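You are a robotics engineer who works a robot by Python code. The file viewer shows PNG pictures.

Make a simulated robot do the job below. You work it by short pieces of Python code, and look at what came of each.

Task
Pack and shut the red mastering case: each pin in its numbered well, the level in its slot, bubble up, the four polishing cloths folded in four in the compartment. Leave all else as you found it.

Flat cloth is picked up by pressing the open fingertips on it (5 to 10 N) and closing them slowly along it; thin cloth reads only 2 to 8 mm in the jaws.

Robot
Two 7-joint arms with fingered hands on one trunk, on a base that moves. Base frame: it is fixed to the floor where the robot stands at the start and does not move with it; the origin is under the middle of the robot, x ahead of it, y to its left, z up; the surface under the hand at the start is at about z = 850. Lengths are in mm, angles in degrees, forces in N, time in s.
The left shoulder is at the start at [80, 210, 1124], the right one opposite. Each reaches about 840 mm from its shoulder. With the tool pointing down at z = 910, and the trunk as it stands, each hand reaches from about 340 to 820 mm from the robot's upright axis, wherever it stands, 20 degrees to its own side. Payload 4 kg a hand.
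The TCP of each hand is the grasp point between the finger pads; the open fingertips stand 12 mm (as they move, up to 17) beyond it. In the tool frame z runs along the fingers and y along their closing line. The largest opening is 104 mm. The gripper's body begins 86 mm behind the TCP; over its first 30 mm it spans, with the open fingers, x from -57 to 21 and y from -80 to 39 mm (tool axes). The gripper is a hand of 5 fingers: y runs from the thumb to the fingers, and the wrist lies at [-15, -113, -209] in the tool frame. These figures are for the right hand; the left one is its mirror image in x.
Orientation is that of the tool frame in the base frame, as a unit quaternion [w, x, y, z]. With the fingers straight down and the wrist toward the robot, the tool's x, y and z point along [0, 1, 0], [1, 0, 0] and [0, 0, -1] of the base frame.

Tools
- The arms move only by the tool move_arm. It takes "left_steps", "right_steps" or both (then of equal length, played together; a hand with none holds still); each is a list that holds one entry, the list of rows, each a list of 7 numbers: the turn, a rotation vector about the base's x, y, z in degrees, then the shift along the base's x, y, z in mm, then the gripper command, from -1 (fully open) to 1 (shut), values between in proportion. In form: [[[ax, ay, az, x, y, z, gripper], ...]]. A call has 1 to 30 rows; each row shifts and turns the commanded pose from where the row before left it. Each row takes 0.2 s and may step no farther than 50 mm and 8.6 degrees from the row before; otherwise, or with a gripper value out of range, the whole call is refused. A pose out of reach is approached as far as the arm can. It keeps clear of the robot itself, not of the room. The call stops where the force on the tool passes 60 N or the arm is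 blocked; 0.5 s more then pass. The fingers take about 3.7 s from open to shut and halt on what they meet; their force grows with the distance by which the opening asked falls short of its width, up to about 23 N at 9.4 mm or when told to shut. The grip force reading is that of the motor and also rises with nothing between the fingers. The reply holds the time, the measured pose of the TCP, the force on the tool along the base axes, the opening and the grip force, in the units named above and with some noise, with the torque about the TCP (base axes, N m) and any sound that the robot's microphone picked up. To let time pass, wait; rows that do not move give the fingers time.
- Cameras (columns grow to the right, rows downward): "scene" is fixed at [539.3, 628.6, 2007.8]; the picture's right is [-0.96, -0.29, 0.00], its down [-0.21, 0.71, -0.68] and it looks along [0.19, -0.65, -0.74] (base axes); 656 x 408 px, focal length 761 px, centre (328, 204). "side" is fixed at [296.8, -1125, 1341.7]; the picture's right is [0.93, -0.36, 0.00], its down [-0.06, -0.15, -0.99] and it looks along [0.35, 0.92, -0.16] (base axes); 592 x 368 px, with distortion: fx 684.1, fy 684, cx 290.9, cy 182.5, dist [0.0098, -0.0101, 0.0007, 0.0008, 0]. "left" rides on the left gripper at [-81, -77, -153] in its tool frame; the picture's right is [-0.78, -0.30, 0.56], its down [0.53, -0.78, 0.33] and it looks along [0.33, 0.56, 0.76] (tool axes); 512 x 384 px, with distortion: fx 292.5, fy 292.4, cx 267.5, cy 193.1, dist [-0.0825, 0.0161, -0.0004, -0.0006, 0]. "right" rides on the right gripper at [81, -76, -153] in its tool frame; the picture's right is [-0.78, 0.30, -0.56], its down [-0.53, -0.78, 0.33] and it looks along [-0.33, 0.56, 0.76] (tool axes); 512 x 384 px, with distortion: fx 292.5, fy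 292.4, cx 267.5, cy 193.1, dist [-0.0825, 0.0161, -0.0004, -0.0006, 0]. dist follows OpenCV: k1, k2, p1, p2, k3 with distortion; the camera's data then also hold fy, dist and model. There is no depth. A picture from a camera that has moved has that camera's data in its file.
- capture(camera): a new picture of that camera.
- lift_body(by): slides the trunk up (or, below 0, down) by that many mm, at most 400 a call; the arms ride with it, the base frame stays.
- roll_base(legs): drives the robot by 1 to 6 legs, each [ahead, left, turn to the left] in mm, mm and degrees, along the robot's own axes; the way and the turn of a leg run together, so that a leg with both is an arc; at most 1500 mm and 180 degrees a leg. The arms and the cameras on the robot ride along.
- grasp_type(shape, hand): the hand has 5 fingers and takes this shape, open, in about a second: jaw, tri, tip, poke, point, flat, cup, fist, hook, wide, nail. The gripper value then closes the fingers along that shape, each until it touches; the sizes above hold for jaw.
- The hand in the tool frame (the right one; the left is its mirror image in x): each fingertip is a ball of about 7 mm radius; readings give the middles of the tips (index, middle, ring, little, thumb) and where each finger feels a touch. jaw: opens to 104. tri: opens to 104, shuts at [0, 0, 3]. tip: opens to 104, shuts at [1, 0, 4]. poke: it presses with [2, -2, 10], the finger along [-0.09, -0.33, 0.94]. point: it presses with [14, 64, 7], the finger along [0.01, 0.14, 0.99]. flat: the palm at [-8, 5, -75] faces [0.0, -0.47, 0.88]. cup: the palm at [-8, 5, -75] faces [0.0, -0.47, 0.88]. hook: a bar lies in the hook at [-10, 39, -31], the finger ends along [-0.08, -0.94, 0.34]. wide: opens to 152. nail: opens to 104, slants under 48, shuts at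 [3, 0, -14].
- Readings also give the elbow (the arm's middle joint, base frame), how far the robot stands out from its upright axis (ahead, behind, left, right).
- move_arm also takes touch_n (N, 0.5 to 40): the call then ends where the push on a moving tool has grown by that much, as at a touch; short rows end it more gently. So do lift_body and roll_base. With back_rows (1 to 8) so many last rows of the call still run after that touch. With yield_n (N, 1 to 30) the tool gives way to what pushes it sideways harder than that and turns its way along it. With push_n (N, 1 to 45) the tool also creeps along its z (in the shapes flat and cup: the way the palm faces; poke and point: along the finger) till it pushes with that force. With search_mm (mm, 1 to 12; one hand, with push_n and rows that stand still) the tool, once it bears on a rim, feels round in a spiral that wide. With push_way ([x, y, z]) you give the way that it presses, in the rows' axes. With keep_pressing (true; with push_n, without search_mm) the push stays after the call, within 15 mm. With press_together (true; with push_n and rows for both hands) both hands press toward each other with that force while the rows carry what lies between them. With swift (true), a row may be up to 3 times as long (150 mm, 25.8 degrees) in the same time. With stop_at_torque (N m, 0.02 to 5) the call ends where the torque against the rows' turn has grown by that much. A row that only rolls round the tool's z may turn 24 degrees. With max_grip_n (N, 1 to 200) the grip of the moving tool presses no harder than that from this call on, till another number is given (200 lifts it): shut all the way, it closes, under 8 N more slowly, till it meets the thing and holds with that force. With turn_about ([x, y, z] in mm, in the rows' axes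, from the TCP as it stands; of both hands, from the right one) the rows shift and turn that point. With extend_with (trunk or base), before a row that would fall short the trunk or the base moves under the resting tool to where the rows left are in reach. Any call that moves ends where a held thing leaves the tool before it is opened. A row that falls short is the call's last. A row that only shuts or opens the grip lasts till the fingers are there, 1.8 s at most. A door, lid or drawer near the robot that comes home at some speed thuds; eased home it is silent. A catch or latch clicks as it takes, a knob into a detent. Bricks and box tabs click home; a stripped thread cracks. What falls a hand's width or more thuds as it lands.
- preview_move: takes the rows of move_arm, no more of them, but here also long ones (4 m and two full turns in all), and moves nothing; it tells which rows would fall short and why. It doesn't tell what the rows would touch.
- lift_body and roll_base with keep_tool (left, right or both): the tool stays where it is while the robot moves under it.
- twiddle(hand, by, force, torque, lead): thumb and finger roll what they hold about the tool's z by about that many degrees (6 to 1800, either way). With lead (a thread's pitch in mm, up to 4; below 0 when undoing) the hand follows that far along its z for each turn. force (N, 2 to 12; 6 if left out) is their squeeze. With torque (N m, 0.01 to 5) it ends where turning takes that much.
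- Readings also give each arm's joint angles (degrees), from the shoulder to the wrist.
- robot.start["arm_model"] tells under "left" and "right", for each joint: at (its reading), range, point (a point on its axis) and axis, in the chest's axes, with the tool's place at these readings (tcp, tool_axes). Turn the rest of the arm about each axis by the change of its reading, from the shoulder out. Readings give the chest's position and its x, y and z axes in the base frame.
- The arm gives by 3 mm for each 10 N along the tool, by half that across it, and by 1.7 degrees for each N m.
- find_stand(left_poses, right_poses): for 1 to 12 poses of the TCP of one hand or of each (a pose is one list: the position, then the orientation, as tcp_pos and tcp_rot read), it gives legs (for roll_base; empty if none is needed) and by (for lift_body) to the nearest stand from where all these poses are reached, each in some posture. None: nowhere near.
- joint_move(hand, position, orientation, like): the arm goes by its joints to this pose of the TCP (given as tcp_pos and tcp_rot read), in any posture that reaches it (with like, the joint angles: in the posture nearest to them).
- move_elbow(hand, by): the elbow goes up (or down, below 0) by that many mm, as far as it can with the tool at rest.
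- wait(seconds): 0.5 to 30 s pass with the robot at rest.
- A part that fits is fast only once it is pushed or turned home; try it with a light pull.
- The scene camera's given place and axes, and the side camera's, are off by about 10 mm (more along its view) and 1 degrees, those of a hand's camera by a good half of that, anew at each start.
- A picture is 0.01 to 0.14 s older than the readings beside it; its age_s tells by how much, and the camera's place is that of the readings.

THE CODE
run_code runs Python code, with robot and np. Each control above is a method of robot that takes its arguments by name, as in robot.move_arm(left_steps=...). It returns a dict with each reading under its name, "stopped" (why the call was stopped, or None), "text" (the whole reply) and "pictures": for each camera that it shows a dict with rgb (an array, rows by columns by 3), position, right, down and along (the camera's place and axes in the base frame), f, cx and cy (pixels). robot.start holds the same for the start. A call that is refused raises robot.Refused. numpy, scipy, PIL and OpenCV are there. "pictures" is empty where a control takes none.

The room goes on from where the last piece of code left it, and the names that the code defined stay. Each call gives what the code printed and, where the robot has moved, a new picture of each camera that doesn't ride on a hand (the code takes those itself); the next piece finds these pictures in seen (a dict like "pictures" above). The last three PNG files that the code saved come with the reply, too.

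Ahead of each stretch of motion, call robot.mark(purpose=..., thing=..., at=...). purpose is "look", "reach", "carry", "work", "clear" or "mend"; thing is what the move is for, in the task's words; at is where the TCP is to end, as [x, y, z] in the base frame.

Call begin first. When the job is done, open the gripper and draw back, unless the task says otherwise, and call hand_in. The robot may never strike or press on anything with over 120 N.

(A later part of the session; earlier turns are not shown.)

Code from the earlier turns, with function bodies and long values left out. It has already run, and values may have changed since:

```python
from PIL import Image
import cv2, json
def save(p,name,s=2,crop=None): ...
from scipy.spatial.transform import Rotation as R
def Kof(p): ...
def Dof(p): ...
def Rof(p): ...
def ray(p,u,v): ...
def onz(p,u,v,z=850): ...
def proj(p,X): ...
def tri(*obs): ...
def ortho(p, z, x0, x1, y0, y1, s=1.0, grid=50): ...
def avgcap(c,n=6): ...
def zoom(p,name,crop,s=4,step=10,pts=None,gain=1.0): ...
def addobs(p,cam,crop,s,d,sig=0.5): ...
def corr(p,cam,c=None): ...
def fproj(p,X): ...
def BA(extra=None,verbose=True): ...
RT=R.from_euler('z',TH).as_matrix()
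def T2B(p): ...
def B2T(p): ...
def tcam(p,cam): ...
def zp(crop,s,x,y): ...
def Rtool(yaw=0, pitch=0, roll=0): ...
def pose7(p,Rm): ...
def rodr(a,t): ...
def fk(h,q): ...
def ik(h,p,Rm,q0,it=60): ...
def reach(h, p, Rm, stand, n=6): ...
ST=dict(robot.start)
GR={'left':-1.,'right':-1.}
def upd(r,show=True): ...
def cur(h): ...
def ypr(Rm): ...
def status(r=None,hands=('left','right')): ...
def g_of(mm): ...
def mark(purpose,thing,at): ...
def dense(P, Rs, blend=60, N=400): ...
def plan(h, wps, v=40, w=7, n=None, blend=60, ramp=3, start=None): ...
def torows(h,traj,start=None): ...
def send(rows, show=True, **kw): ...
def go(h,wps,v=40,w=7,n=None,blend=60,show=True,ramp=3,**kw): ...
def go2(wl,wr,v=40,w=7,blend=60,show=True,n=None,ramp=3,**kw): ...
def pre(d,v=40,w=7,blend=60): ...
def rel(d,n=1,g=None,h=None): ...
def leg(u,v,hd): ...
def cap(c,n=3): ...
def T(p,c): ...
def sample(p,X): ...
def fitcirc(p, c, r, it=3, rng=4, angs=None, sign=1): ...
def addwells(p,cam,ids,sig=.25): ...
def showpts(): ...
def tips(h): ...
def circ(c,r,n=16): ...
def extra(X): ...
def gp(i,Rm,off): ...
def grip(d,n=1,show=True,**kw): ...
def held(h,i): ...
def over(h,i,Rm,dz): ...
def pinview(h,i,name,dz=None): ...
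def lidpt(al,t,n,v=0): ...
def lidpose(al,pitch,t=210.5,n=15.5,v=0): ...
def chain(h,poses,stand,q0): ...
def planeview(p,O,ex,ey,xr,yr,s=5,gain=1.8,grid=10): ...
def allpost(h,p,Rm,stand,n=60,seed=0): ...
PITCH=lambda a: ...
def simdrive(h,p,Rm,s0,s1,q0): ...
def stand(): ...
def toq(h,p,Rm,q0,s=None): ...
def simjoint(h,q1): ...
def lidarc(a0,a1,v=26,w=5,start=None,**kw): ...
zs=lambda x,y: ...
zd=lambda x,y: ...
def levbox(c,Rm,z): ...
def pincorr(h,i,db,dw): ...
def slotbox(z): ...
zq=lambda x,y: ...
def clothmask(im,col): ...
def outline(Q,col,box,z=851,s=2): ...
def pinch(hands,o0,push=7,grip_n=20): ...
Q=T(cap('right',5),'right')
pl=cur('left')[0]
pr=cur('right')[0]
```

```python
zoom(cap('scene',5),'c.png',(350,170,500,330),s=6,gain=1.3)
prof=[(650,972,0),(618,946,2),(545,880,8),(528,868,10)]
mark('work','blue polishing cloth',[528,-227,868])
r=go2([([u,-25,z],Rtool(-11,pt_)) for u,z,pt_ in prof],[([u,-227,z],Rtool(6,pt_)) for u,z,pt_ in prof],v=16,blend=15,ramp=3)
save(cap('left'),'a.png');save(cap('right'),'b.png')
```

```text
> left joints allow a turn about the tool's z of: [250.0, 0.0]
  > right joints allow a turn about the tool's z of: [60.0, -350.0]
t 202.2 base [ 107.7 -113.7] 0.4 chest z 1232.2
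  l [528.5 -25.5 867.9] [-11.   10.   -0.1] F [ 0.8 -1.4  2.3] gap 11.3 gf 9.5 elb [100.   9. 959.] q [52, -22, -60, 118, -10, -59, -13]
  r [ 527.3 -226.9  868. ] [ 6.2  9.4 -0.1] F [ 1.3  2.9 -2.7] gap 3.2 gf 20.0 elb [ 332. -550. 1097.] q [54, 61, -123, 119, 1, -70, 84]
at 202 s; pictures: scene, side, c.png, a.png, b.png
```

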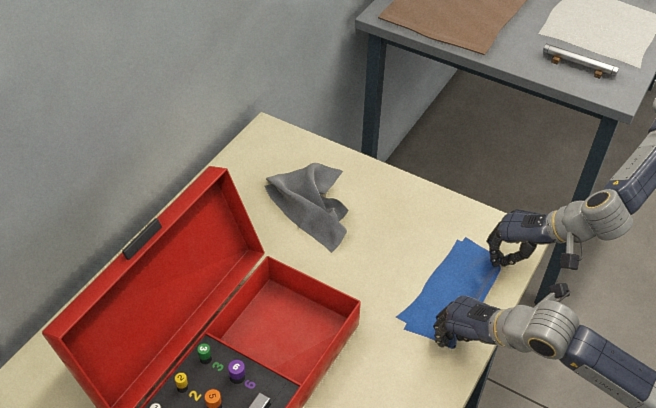

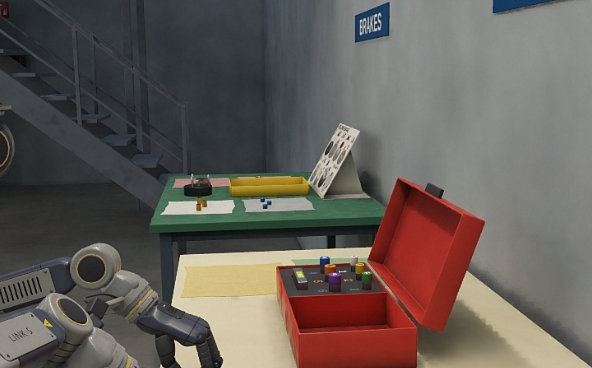

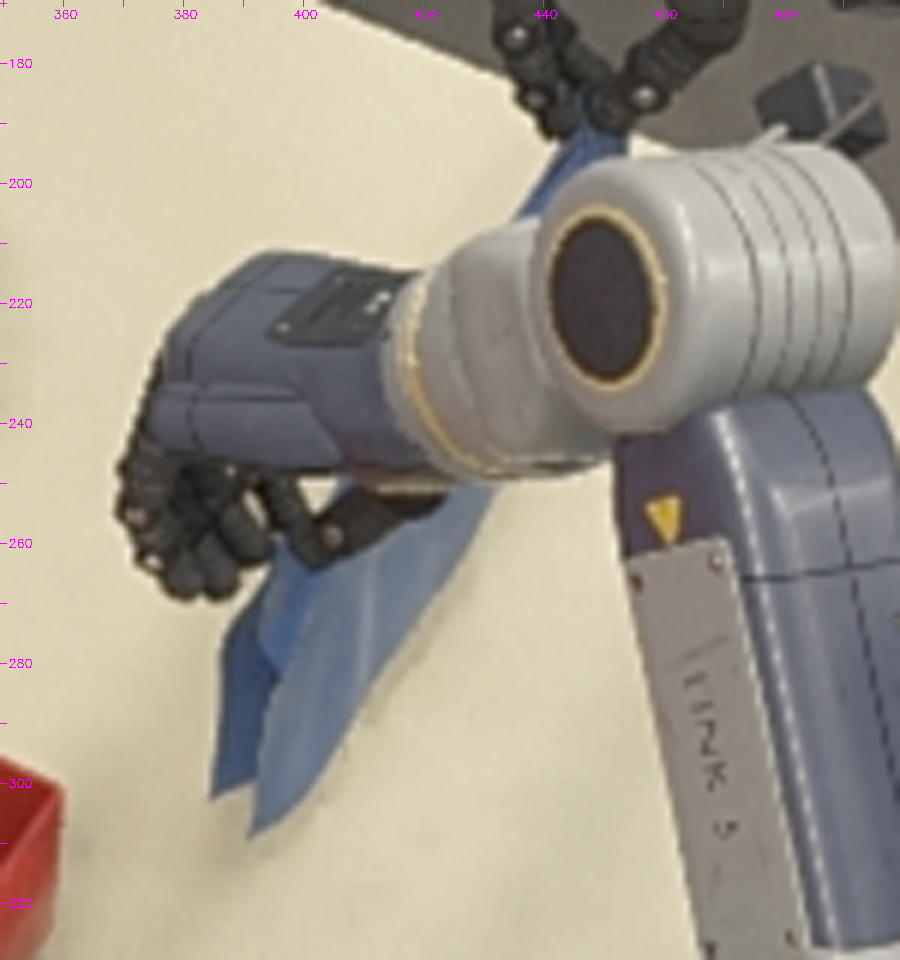

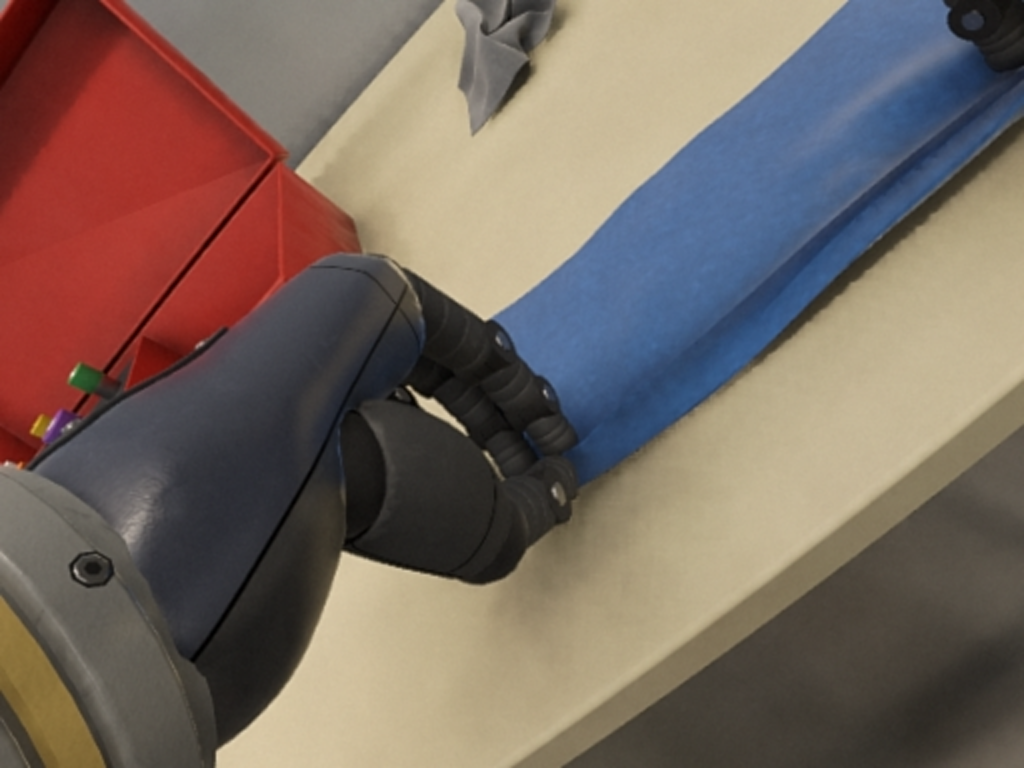

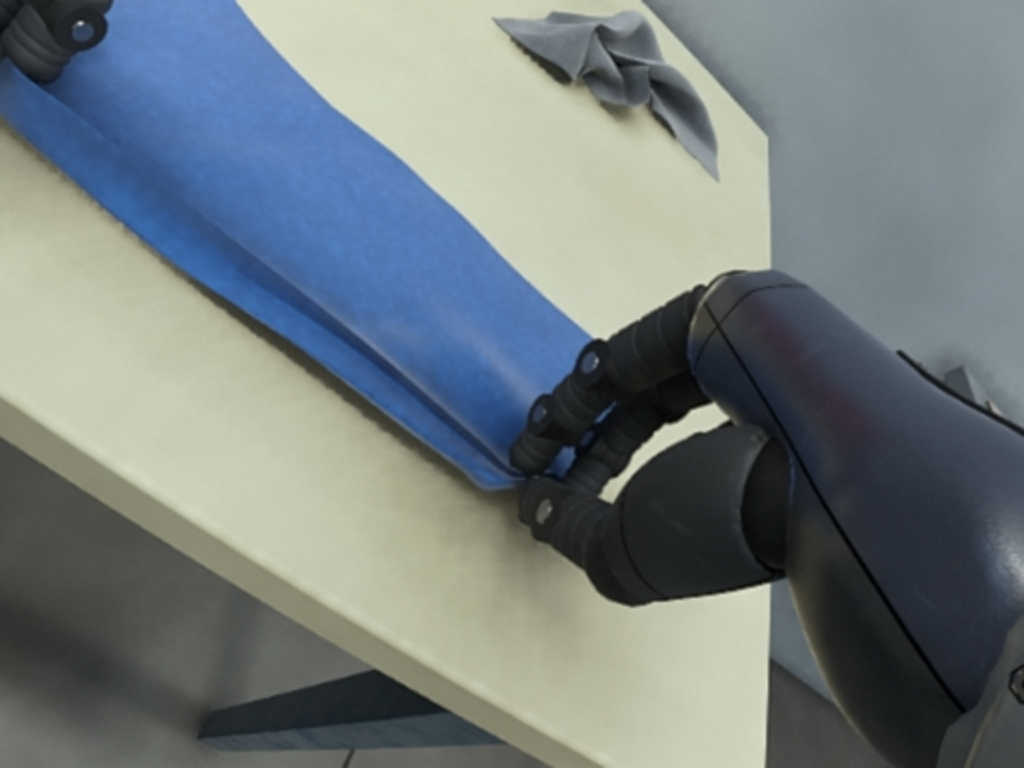

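```python
pl=cur('left')[0];pr=cur('right')[0]
mark('clear','blue polishing cloth',[560,-300,1000])
g=g_of(34)
r=send({h:rel([-10,0,3],5,g) for h in('left','right')},show=False)
pl=cur('left')[0];pr=cur('right')[0]
r=go2([(pl+[-5,0,45],None,40),([590,10,990],Rtool(-35,0))],[(pr+[-5,0,45],None,40),([560,-310,1000],Rtool(15,0))],v=28,blend=30)
Q=T(cap('scene',5),'scene');Image.fromarray(ortho(Q,853,450,750,-280,60,3,25)).save('a.png')
save(cap('left'),'b.png');save(cap('right'),'c.png')
```

```text
> left joints allow a turn about the tool's z of: [180.0, -60.0]
  > right joints allow a turn about the tool's z of: [130.0, -200.0]
t 206.6 base [ 107.6 -113.7] 0.4 chest z 1232.9
  l [590.5  10.6 991. ] [-35.2   0.1  -0.1] F [ 0.1 -0.3  0.9] gap 38.4 gf 0.1 elb [ 328.  235. 1006.] q [40, 43, -54, 109, 44, -91, 1]
  r [ 560.3 -309.6  999.9] [15.  -0.2  0. ] F [ 0.8  0.8 -1.5] gap 40.0 gf 0.0 elb [ 292. -606. 1240.] q [66, 91, -96, 120, 61, -57, 48]
at 207 s; pictures: scene, side, a.png, b.png, c.png
```

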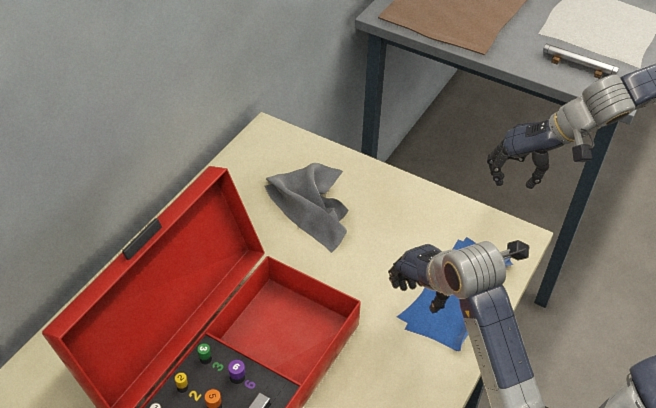

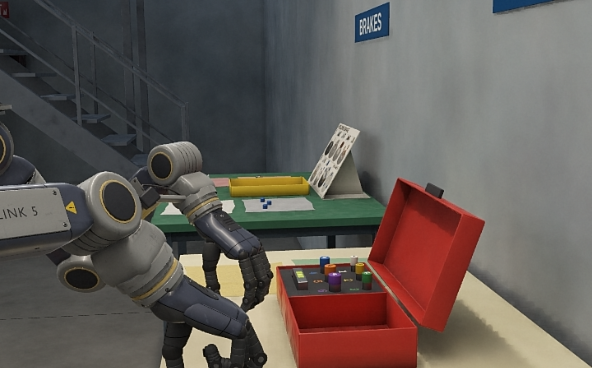

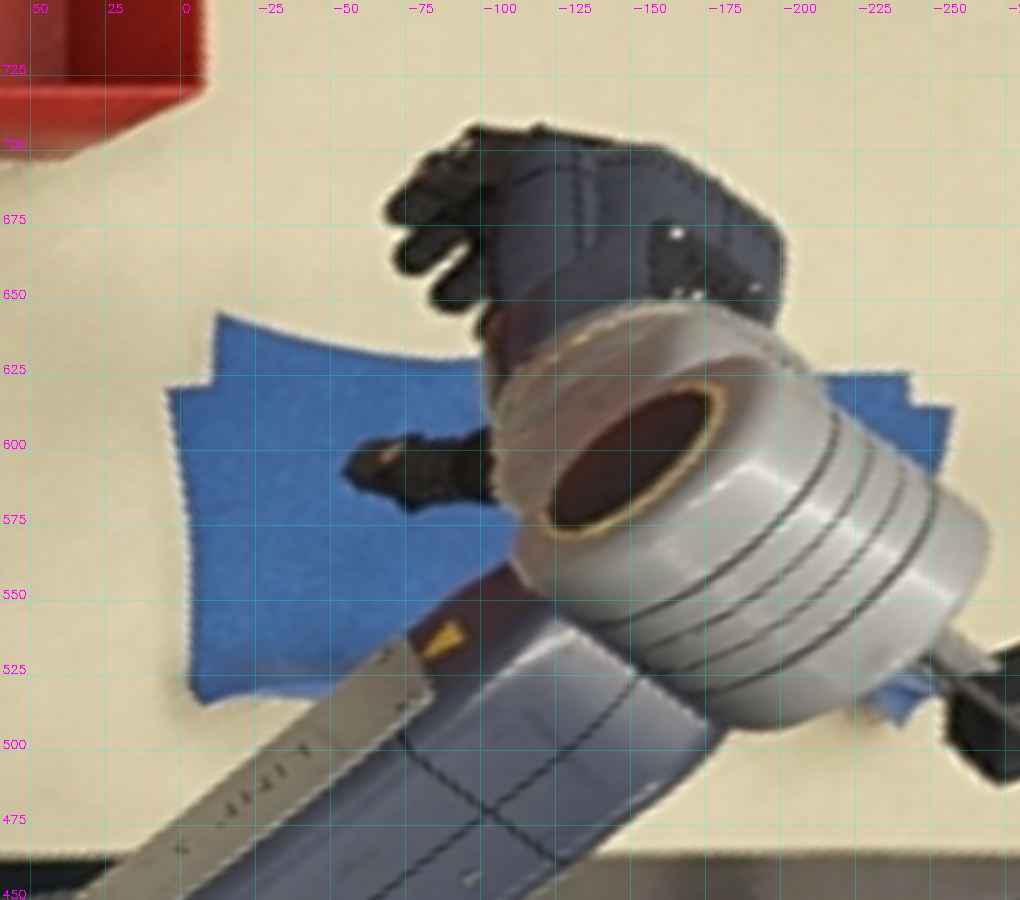

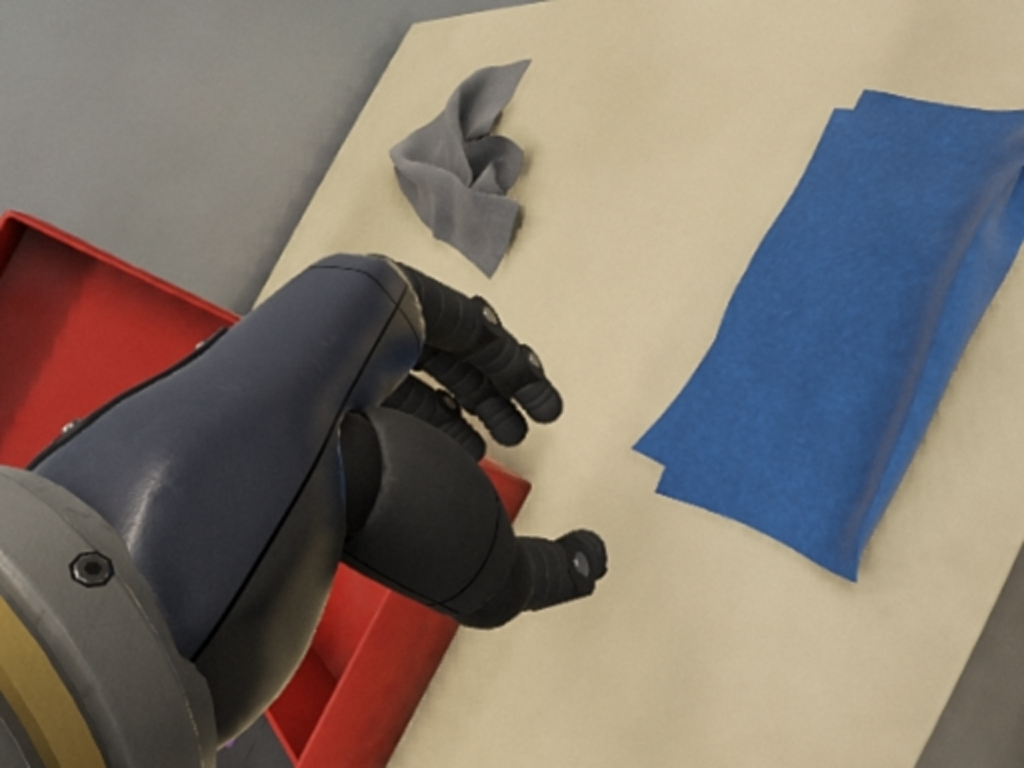

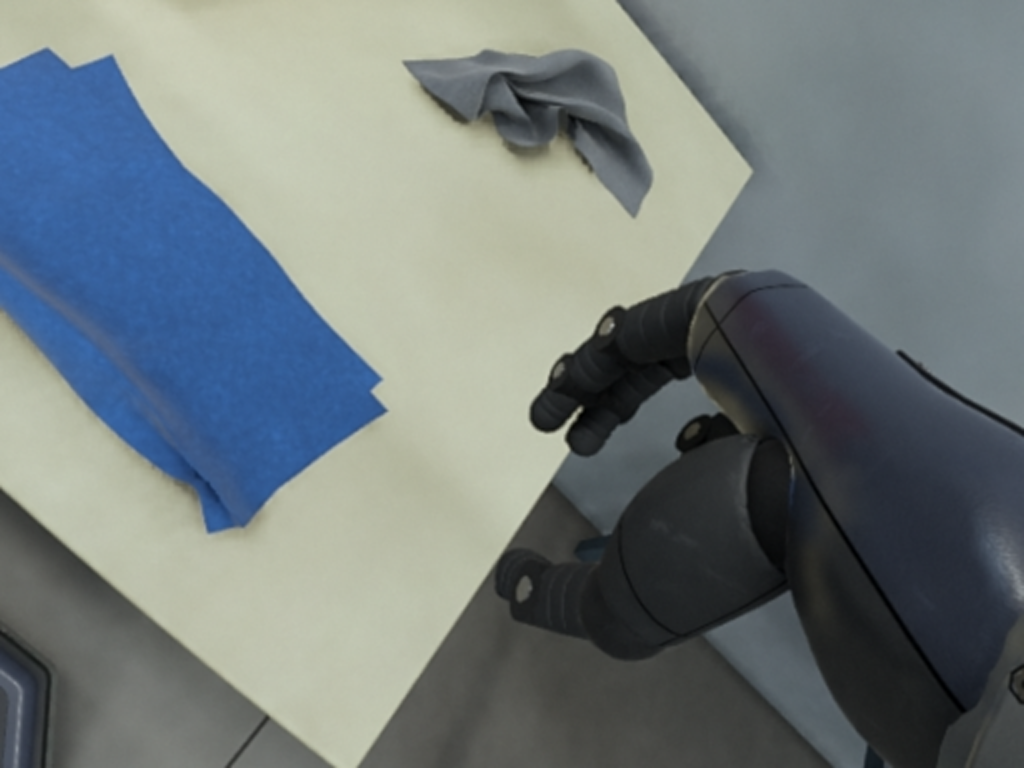

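```python
def gam(im,g=1.4): return (255*(im/255.)**(1/g)).astype(np.uint8)
QL=T(cap('left',5),'left');QR=T(cap('right',5),'right')
Image.fromarray(gam(ortho(QL,853,480,680,-280,40,3.5,25))).save('a.png');Image.fromarray(gam(ortho(QR,853,480,680,-280,40,3.5,25))).save('b.png')
zoom(QR,'c.png',(40,170,200,290),s=7,gain=1.6)
```

```text
at 207 s; pictures: a.png, b.png, c.png
```

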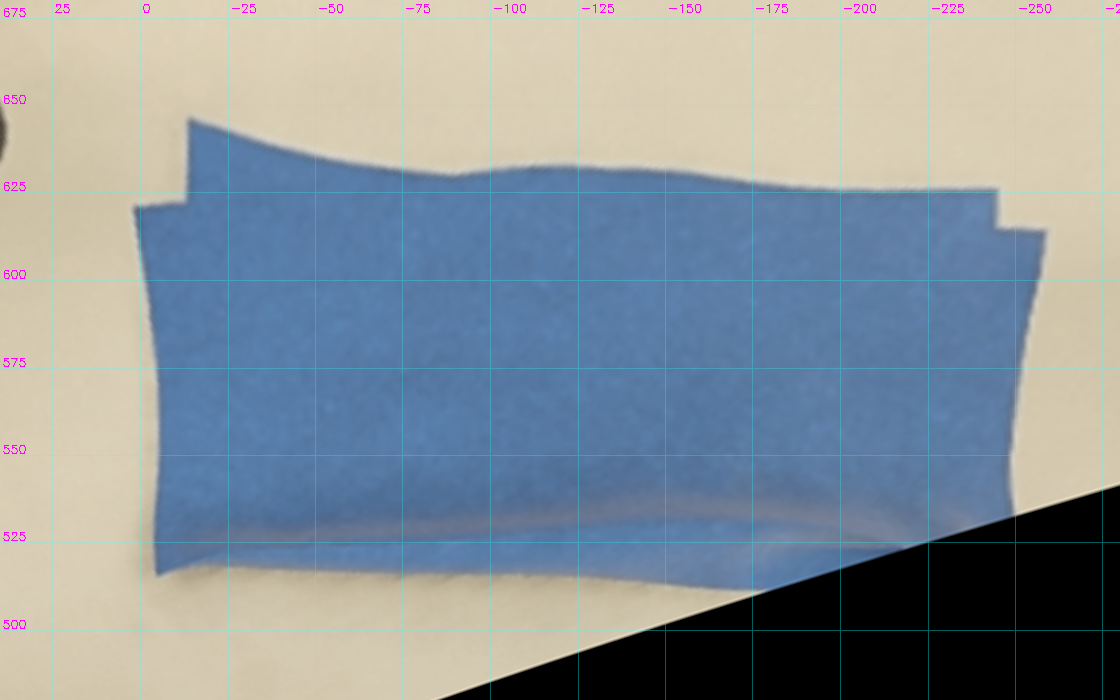

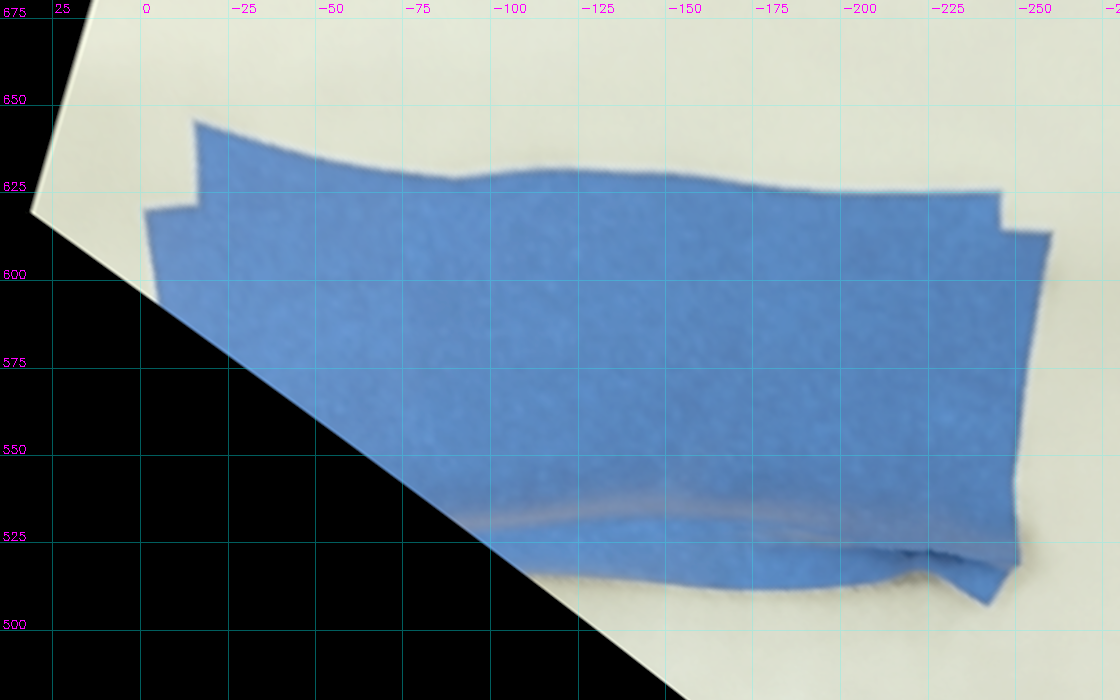

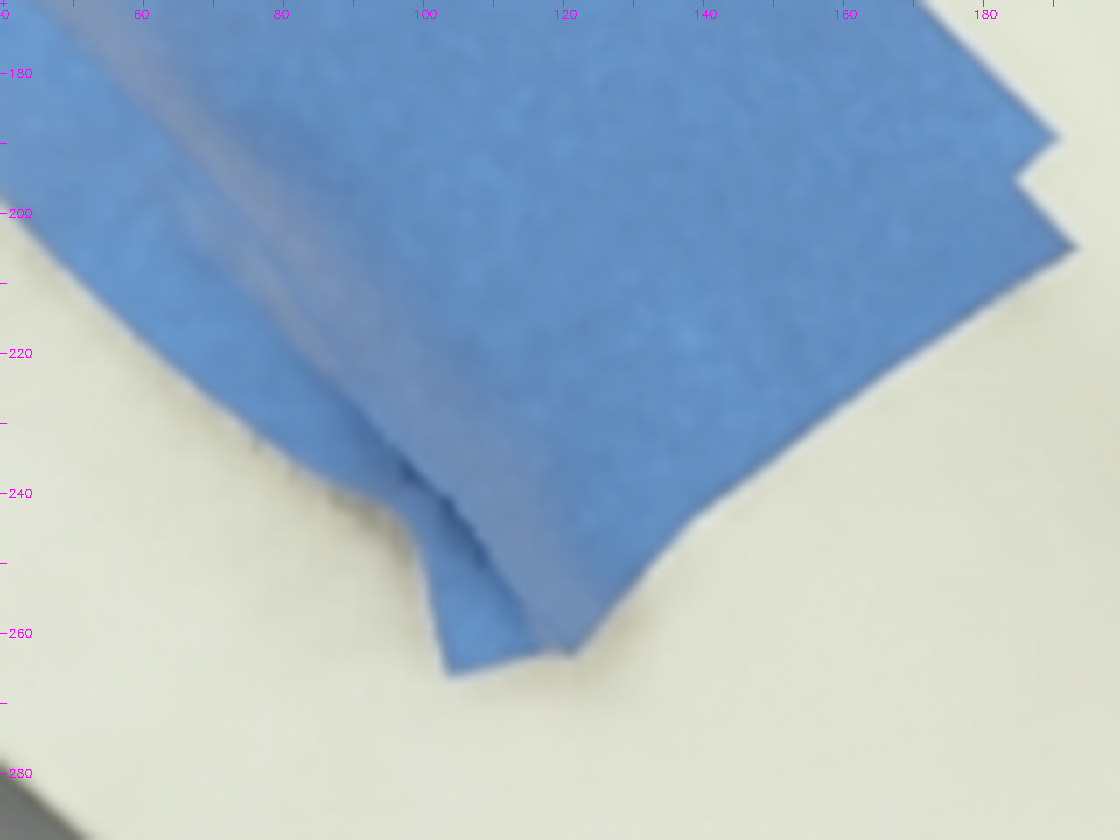

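```python
def enh(im,mask=None,k=5):
    g=im.astype(np.float32).mean(2);m=np.ones(g.shape,np.float32) if mask is None else mask.astype(np.float32)
    g1=cv2.GaussianBlur(g*m,(0,0),2)/(cv2.GaussianBlur(m,(0,0),2)+1e-6);b=cv2.GaussianBlur(g*m,(0,0),30)/(cv2.GaussianBlur(m,(0,0),30)+1e-6)
    return (np.clip(128+k*(g1-b),0,255)*m).astype(np.uint8)
QL=T(cap('left',20),'left');QR=T(cap('right',20),'right')
for Q,n in((QL,'a.png'),(QR,'b.png')):
    im=ortho(Q,853,480,680,-280,40,3.5,0);m=cv2.erode(clothmask(im,'blue'),np.ones((7,7),np.uint8));Image.fromarray(enh(im,m,14)).save(n)
print(tri((QL,*proj(QL,[646,-14,853])[0]),(QR,*proj(QR,[645.5,-15.5,853])[0])))
print(tri((QL,*proj(QL,[621,2,853])[0]),(QR,*proj(QR,[620,-1,853])[0])))
print(tri((QL,*proj(QL,[626,-245,853])[0]),(QR,*proj(QR,[625.3,-246,853])[0])))
print(tri((QL,*proj(QL,[614.3,-259,853])[0]),(QR,*proj(QR,[613.7,-260.7,853])[0])))
```

```text
(array([646.8, -14. , 851.2]), [0.2, 0.2])
(array([622.3,   2.1, 849.4]), [0.4, 0.4])
(array([ 626.4, -246. ,  851.6]), [0.3, 0.3])
(array([ 615.1, -260.8,  850.8]), [0.2, 0.2])
at 207 s; pictures: a.png, b.png
```

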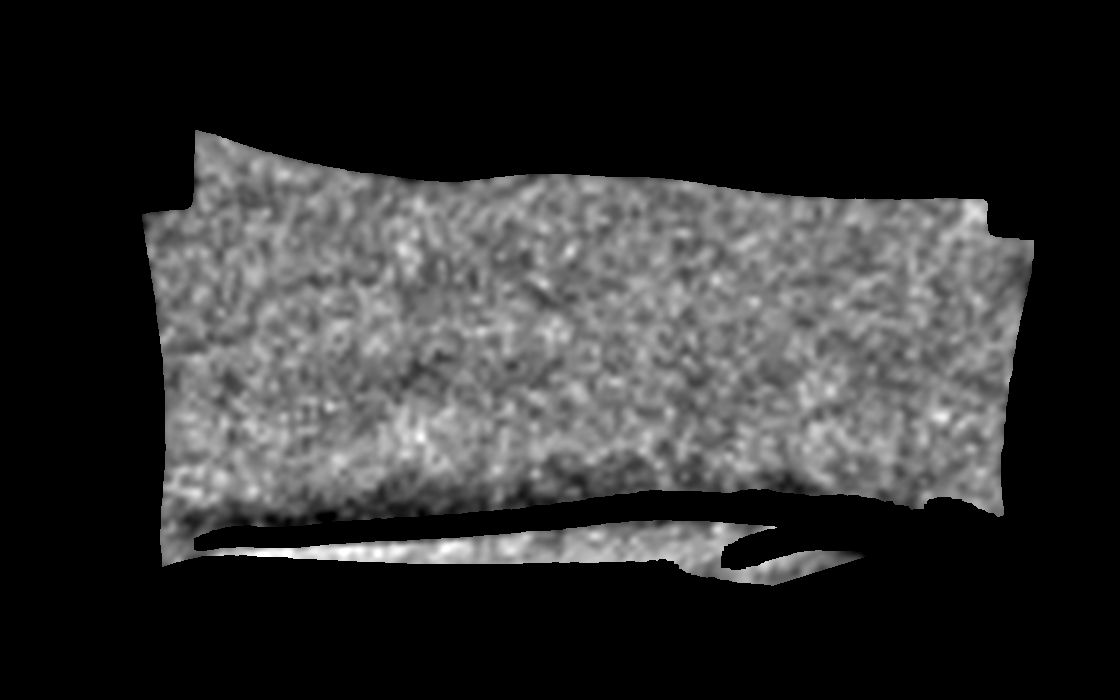

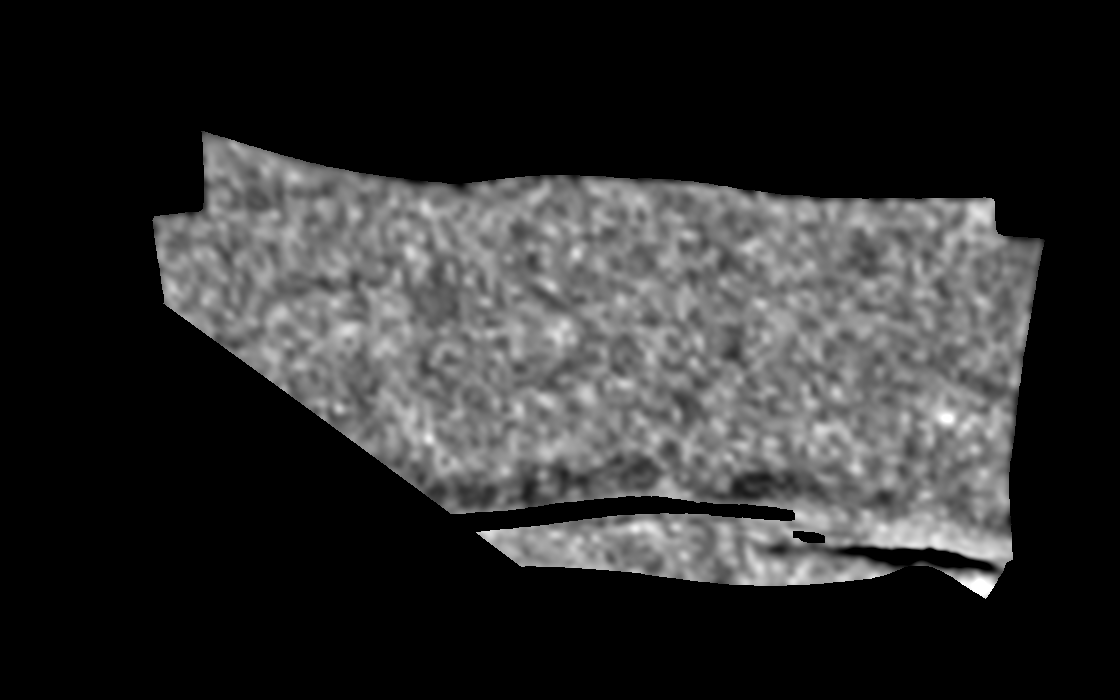

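```python
pc=np.array([572,-128,868.]);Rc=Rtool(-93,-1)
mark('reach','blue polishing cloth',pc)
r=go('left',[(pc+[0,0,55],Rc,38),(pc,)],v=26,blend=30,show=False)
mark('work','blue polishing cloth',pc-[0,0,4])
r=grip({'left':GR['left']},n=5,push_n=8)
r=pinch(('left',),38,push=8,grip_n=14)
print(ST['left_fingertips'])
QR=T(cap('right',5),'right');Image.fromarray(gam(ortho(QR,853,480,680,-280,40,3.5,25))).save('a.png')
save(cap('left'),'b.png');Image.fromarray(gam(ortho(T(cap('scene',5),'scene'),853,480,680,-280,40,3.5,25))).save('c.png')
```

```text
> left joints allow a turn about the tool's z of: [120.0, -150.0]
t 211.2 base [ 107.6 -113.7] 0.4 chest z 1231.9
  l [ 571.2 -128.8  862.5] [-92.8  -0.6   0.3] F [-1.3 -0.5  6.6] gap 37.5 gf 0.0 elb [ 372.  181. 1010.] q [19, 44, -61, 77, 67, -77, -54]
  r [ 559.9 -309.8  999.6] [15.  -0.2  0. ] F [ 0.9  0.9 -1.6] gap 40.0 gf 0.0 elb [ 292. -606. 1239.] q [66, 91, -96, 120, 61, -57, 48]
STOPPED: stopped in row 6 (left hand): the held thing left the tool; the commanded pose is now the measured one
  > left joints allow a turn about the tool's z of: [120.0, -150.0]
  > stopped in row 6 (left hand): the held thing left the tool; the commanded pose is now the measured one
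t 213.8 base [ 107.6 -113.7] 0.4 chest z 1231.8
  l [ 571.7 -128.6  861.3] [-92.8  -0.7   0.2] F [-0.1  0.2  2. ] gap 13.1 gf 13.8 elb [ 372.  181. 1009.] q [19, 44, -61, 77, 67, -77, -54]
  r [ 560.3 -309.7  999.5] [15.  -0.2  0. ] F [ 1.3  1.  -1.4] gap 40.0 gf 0.0 elb [ 292. -606. 1239.] q [66, 91, -96, 120, 61, -57, 48]
[[-6.7, 10.4, 2.5], [11.1, 14.3, 3.2], [27.9, 11.4, -0.6], [42.8, 14.5, -11.4], [-0.2, -3.8, -0.3]]
at 214 s; pictures: scene, side, a.png, b.png, c.png
```

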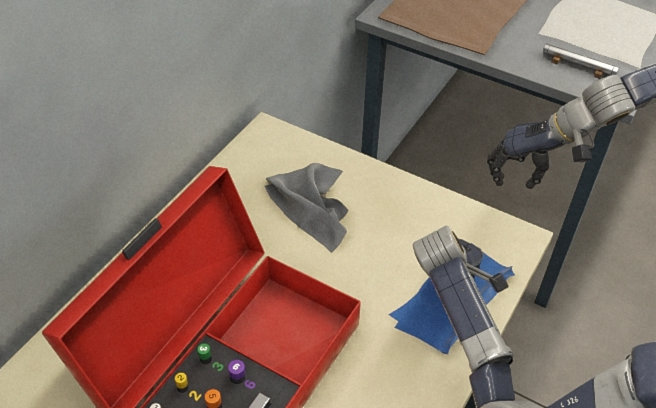

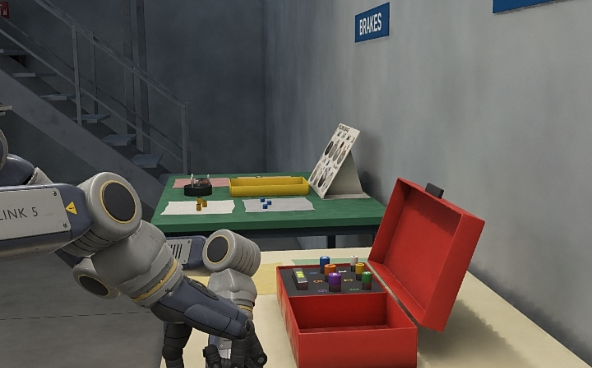

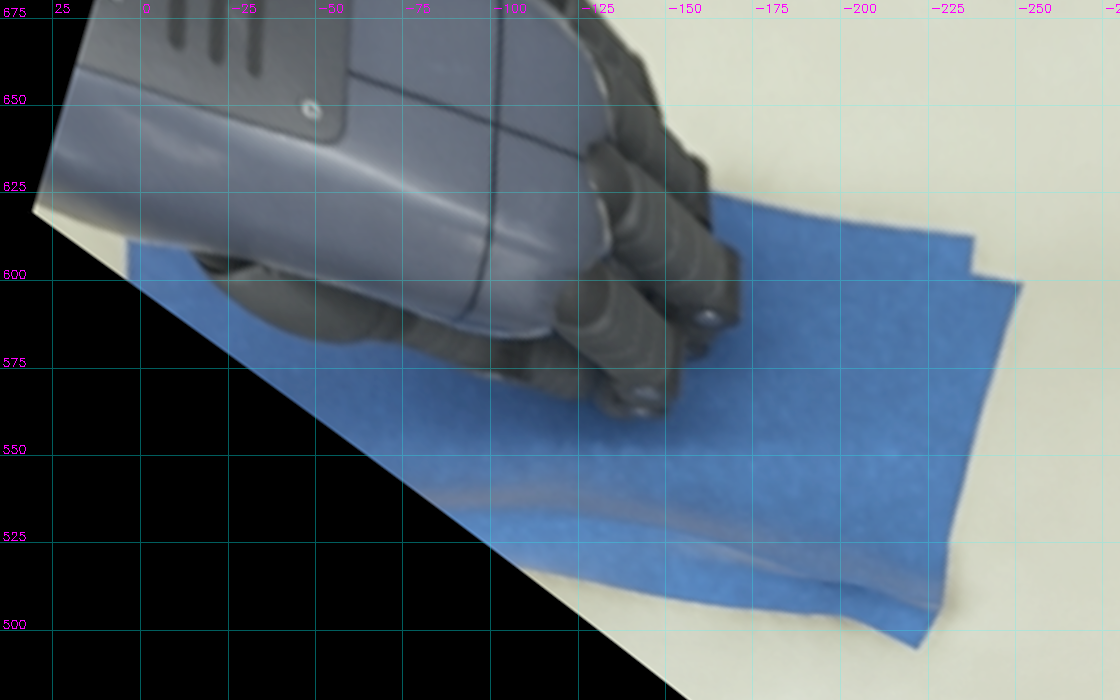

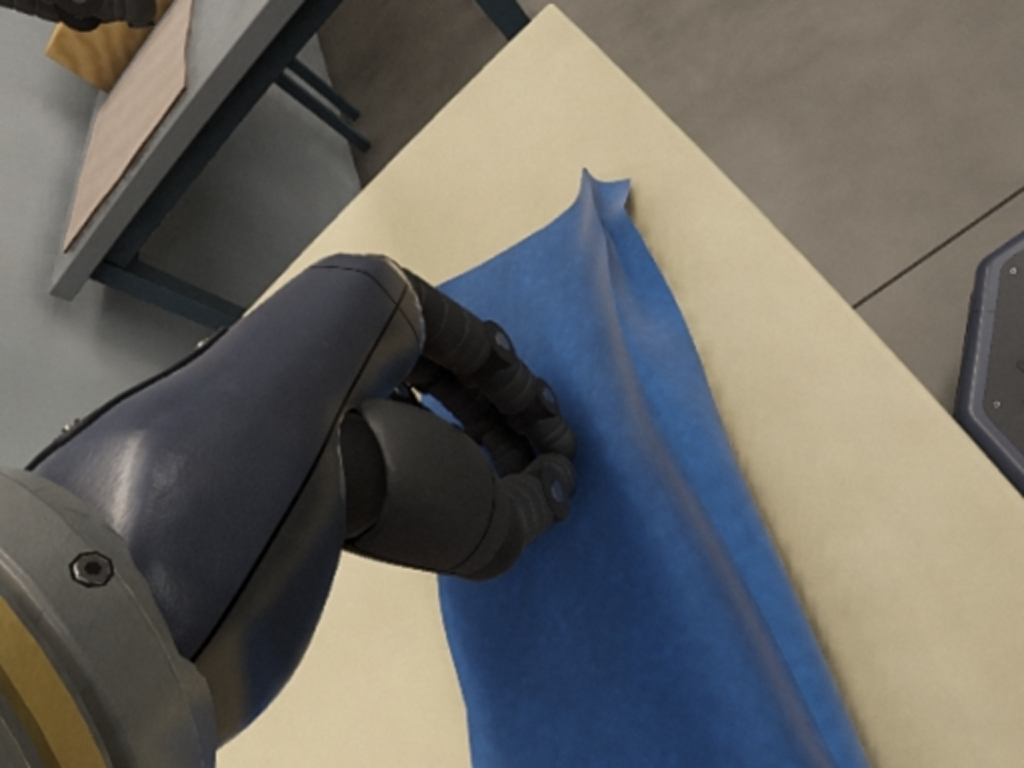

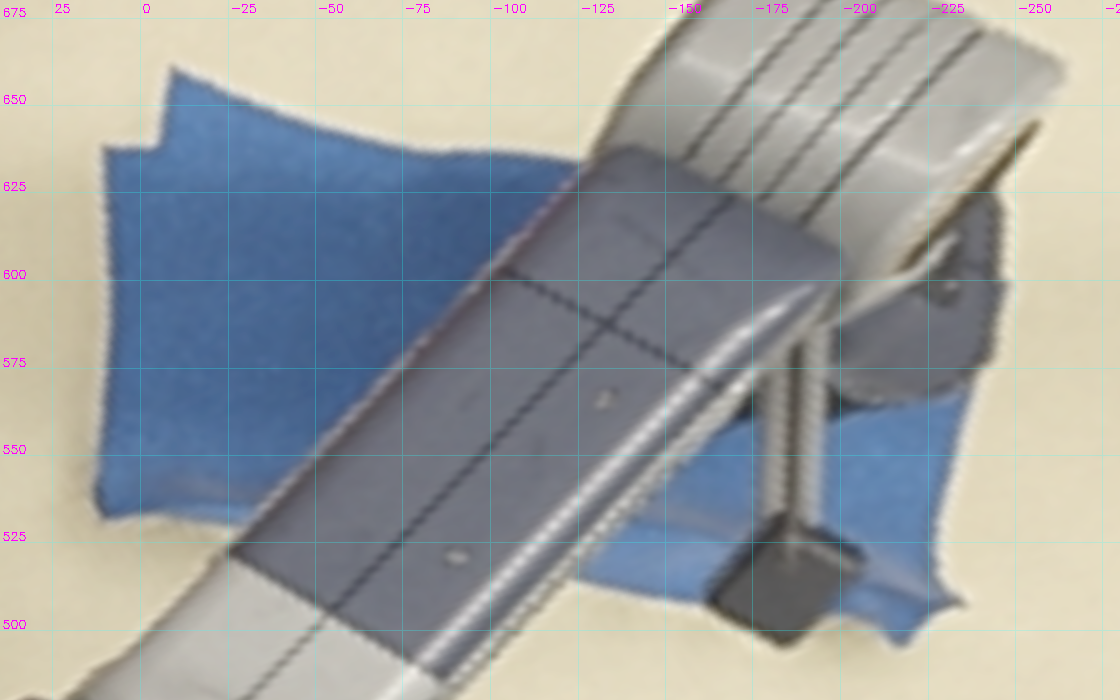

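```python
pl=cur('left')[0];pc=np.array([573,-114.5,867.]);Rc=Rtool(-99,1.5)
mark('mend','blue polishing cloth',pc)
r=send({'left':rel([0,0,14],2,h='left')},show=False)
r=go('left',[(pc+[0,0,12],Rc,54),(pc+[0,0,8],),(pc,)],n=9,blend=4,show=False)
r=grip({'left':GR['left']},n=5,push_n=10);print(ST['left_fingertips'])
r=send({'left':[[0]*6+[g_of(o)] for o in (50,46,42,38,34)]},push_n=10,max_grip_n=20);print(ST['left_fingertips'])
QR=T(cap('right',5),'right');Image.fromarray(gam(ortho(QR,853,480,680,-280,40,3.5,25))).save('a.png')
save(cap('left'),'b.png');Image.fromarray(gam(ortho(T(cap('scene',5),'scene'),853,480,680,-280,40,3.5,25))).save('c.png')
```

```text
> left joints allow a turn about the tool's z of: [120.0, -160.0]
t 218.3 base [ 107.6 -113.7] 0.4 chest z 1232.0
  l [ 573.7 -115.2  862.6] [-98.9   1.2   0.3] F [ 0.4  1.7 10.3] gap 54.1 gf 0.1 elb [ 374.  183. 1012.] q [20, 45, -59, 73, 72, -80, -64]
  r [ 559.6 -309.7  999.6] [15.  -0.2  0. ] F [ 1.2  0.9 -1.4] gap 40.0 gf 0.1 elb [ 292. -606. 1239.] q [66, 91, -96, 120, 61, -57, 48]
[[-6.1, 33.2, 4.3], [10.5, 34.3, 4.5], [28.4, 33.7, -0.2], [42.4, 35.6, -11.9], [0.6, -36.0, 3.5]]
  > left joints allow a turn about the tool's z of: [120.0, -160.0]
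t 220.2 base [ 107.6 -113.7] 0.4 chest z 1231.8
  l [ 572.9 -116.   860.8] [-98.9   1.8   0.1] F [ 0.4 -0.7  6.3] gap 26.2 gf 3.4 elb [ 372.  184. 1010.] q [20, 44, -59, 73, 72, -80, -64]
  r [ 560.  -310.   999.6] [15.  -0.1  0.1] F [ 2.2  1.6 -1.6] gap 40.0 gf 0.1 elb [ 292. -606. 1239.] q [66, 91, -96, 120, 61, -57, 48]
[[-6.8, 16.6, 3.0], [10.8, 20.3, 3.1], [27.5, 17.6, -0.4], [43.3, 19.9, -12.1], [-1.2, -11.8, 0.9]]
at 220 s; pictures: scene, side, a.png, b.png, c.png
```

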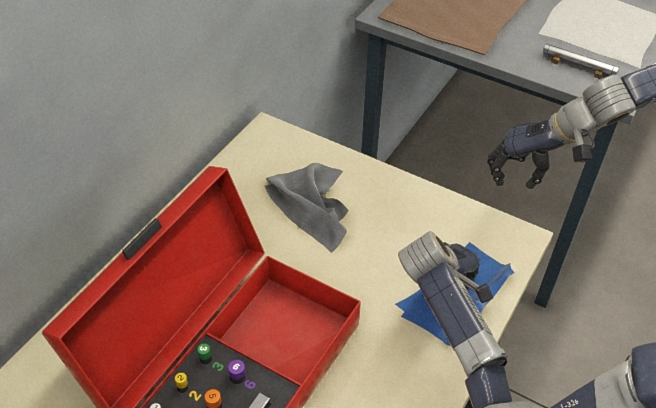

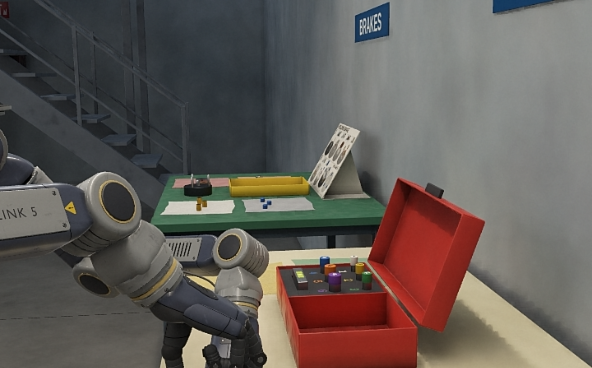

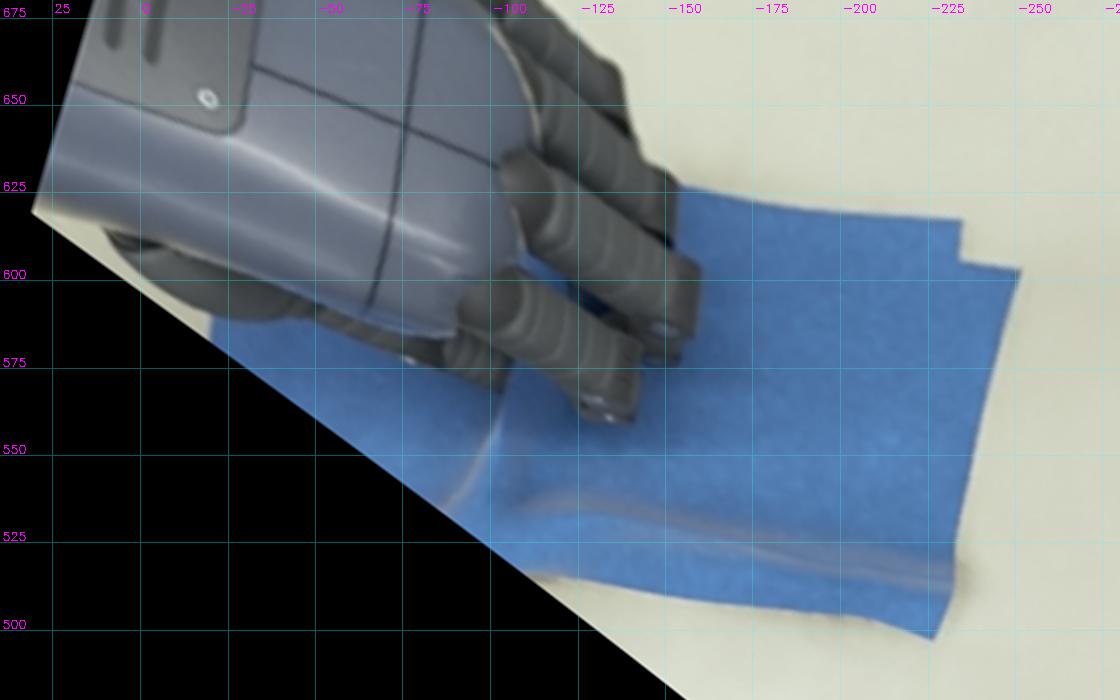

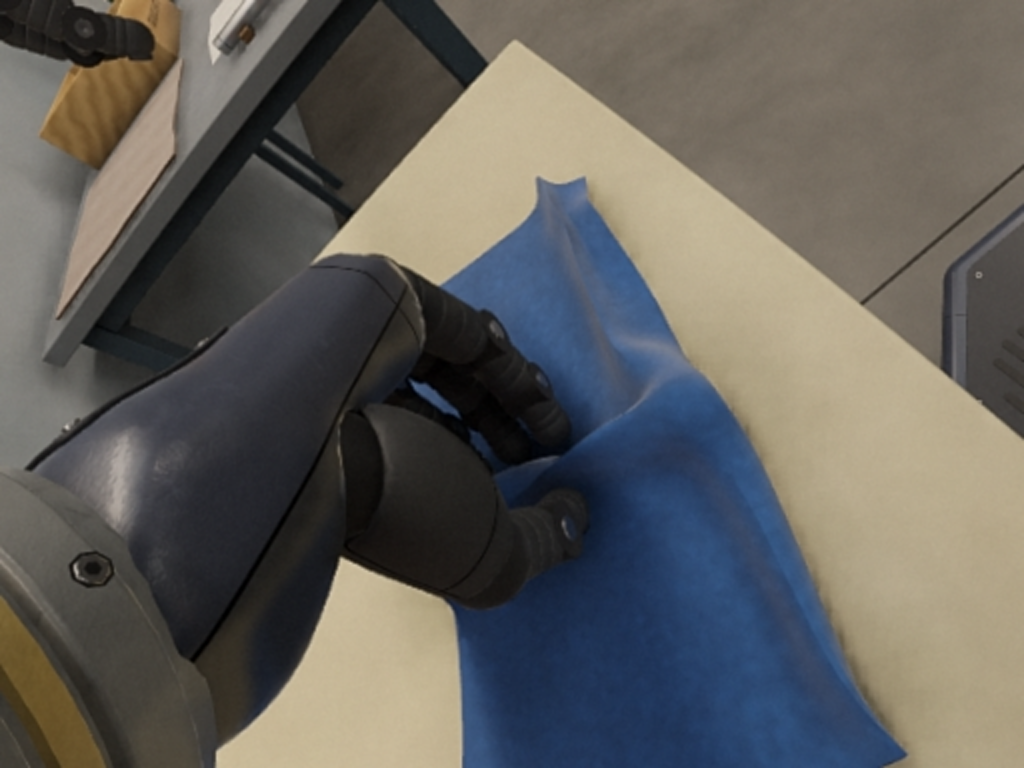

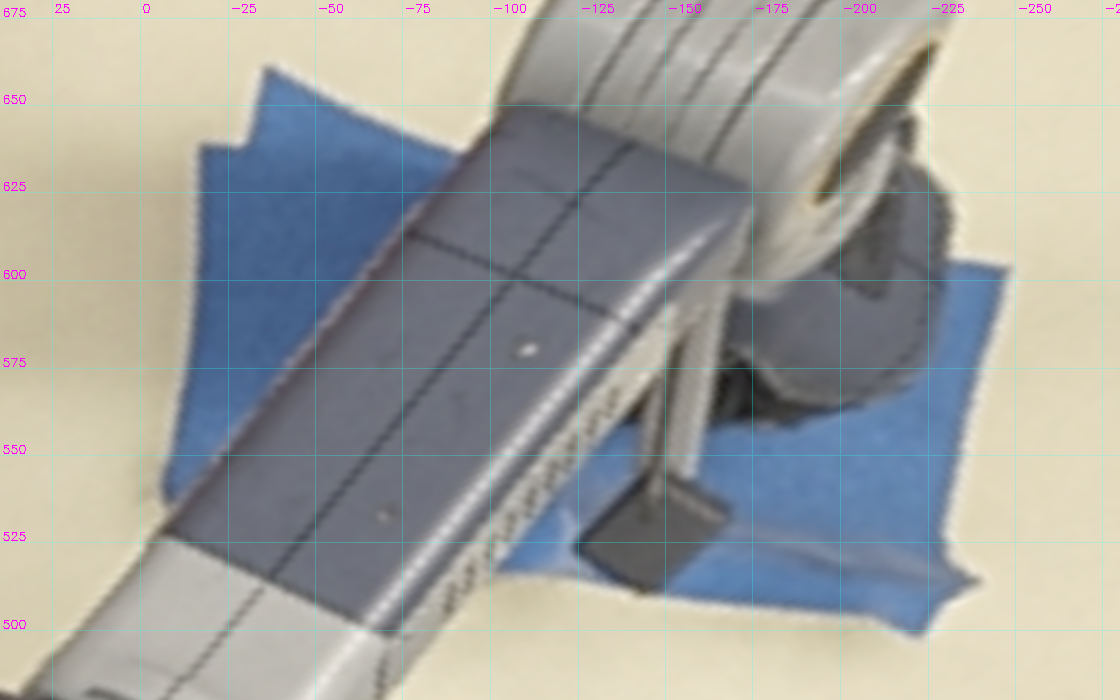

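```python
tp,Rm=cur('left');dr=RT@R.from_matrix(Rtool(-98.9,-0.2)@Rtool(-98.9,1.8).T).as_rotvec(degrees=True)
g0=GR['left']
r=send({'left':[[*map(float,dr/2),0,0,0,g0]]*2+[[0]*6+[g0]]*2+[[0]*6+[g_of(o)] for o in (28,22,16,10)]+[[0]*6+[1.]]*3},push_n=10,max_grip_n=20);print(ST['left_fingertips'])
QR=T(cap('right',5),'right');Image.fromarray(gam(ortho(QR,853,480,680,-280,40,3.5,25))).save('a.png')
save(cap('left'),'b.png');Image.fromarray(gam(ortho(T(cap('scene',5),'scene'),853,480,680,-280,40,3.5,25))).save('c.png')
```

```text
> left joints allow a turn about the tool's z of: [120.0, -160.0]
t 223.6 base [ 107.6 -113.7] 0.4 chest z 1231.9
  l [ 573.2 -115.8  861.5] [-99.1   0.2   0.2] F [ 0.2 -0.1 10.5] gap 8.7 gf 20.7 elb [ 375.  182. 1013.] q [20, 45, -60, 73, 71, -80, -63]
  r [ 559.7 -309.7  999.7] [15.  -0.2  0. ] F [ 2.   2.8 -1.9] gap 40.0 gf 0.0 elb [ 292. -606. 1239.] q [66, 91, -96, 120, 61, -57, 48]
[[-5.0, 10.9, 2.4], [10.6, 9.5, 3.2], [27.0, 7.8, 0.0], [42.9, 8.9, -11.7], [-0.9, -3.7, 0.2]]
at 224 s; pictures: scene, side, a.png, b.png, c.png
```

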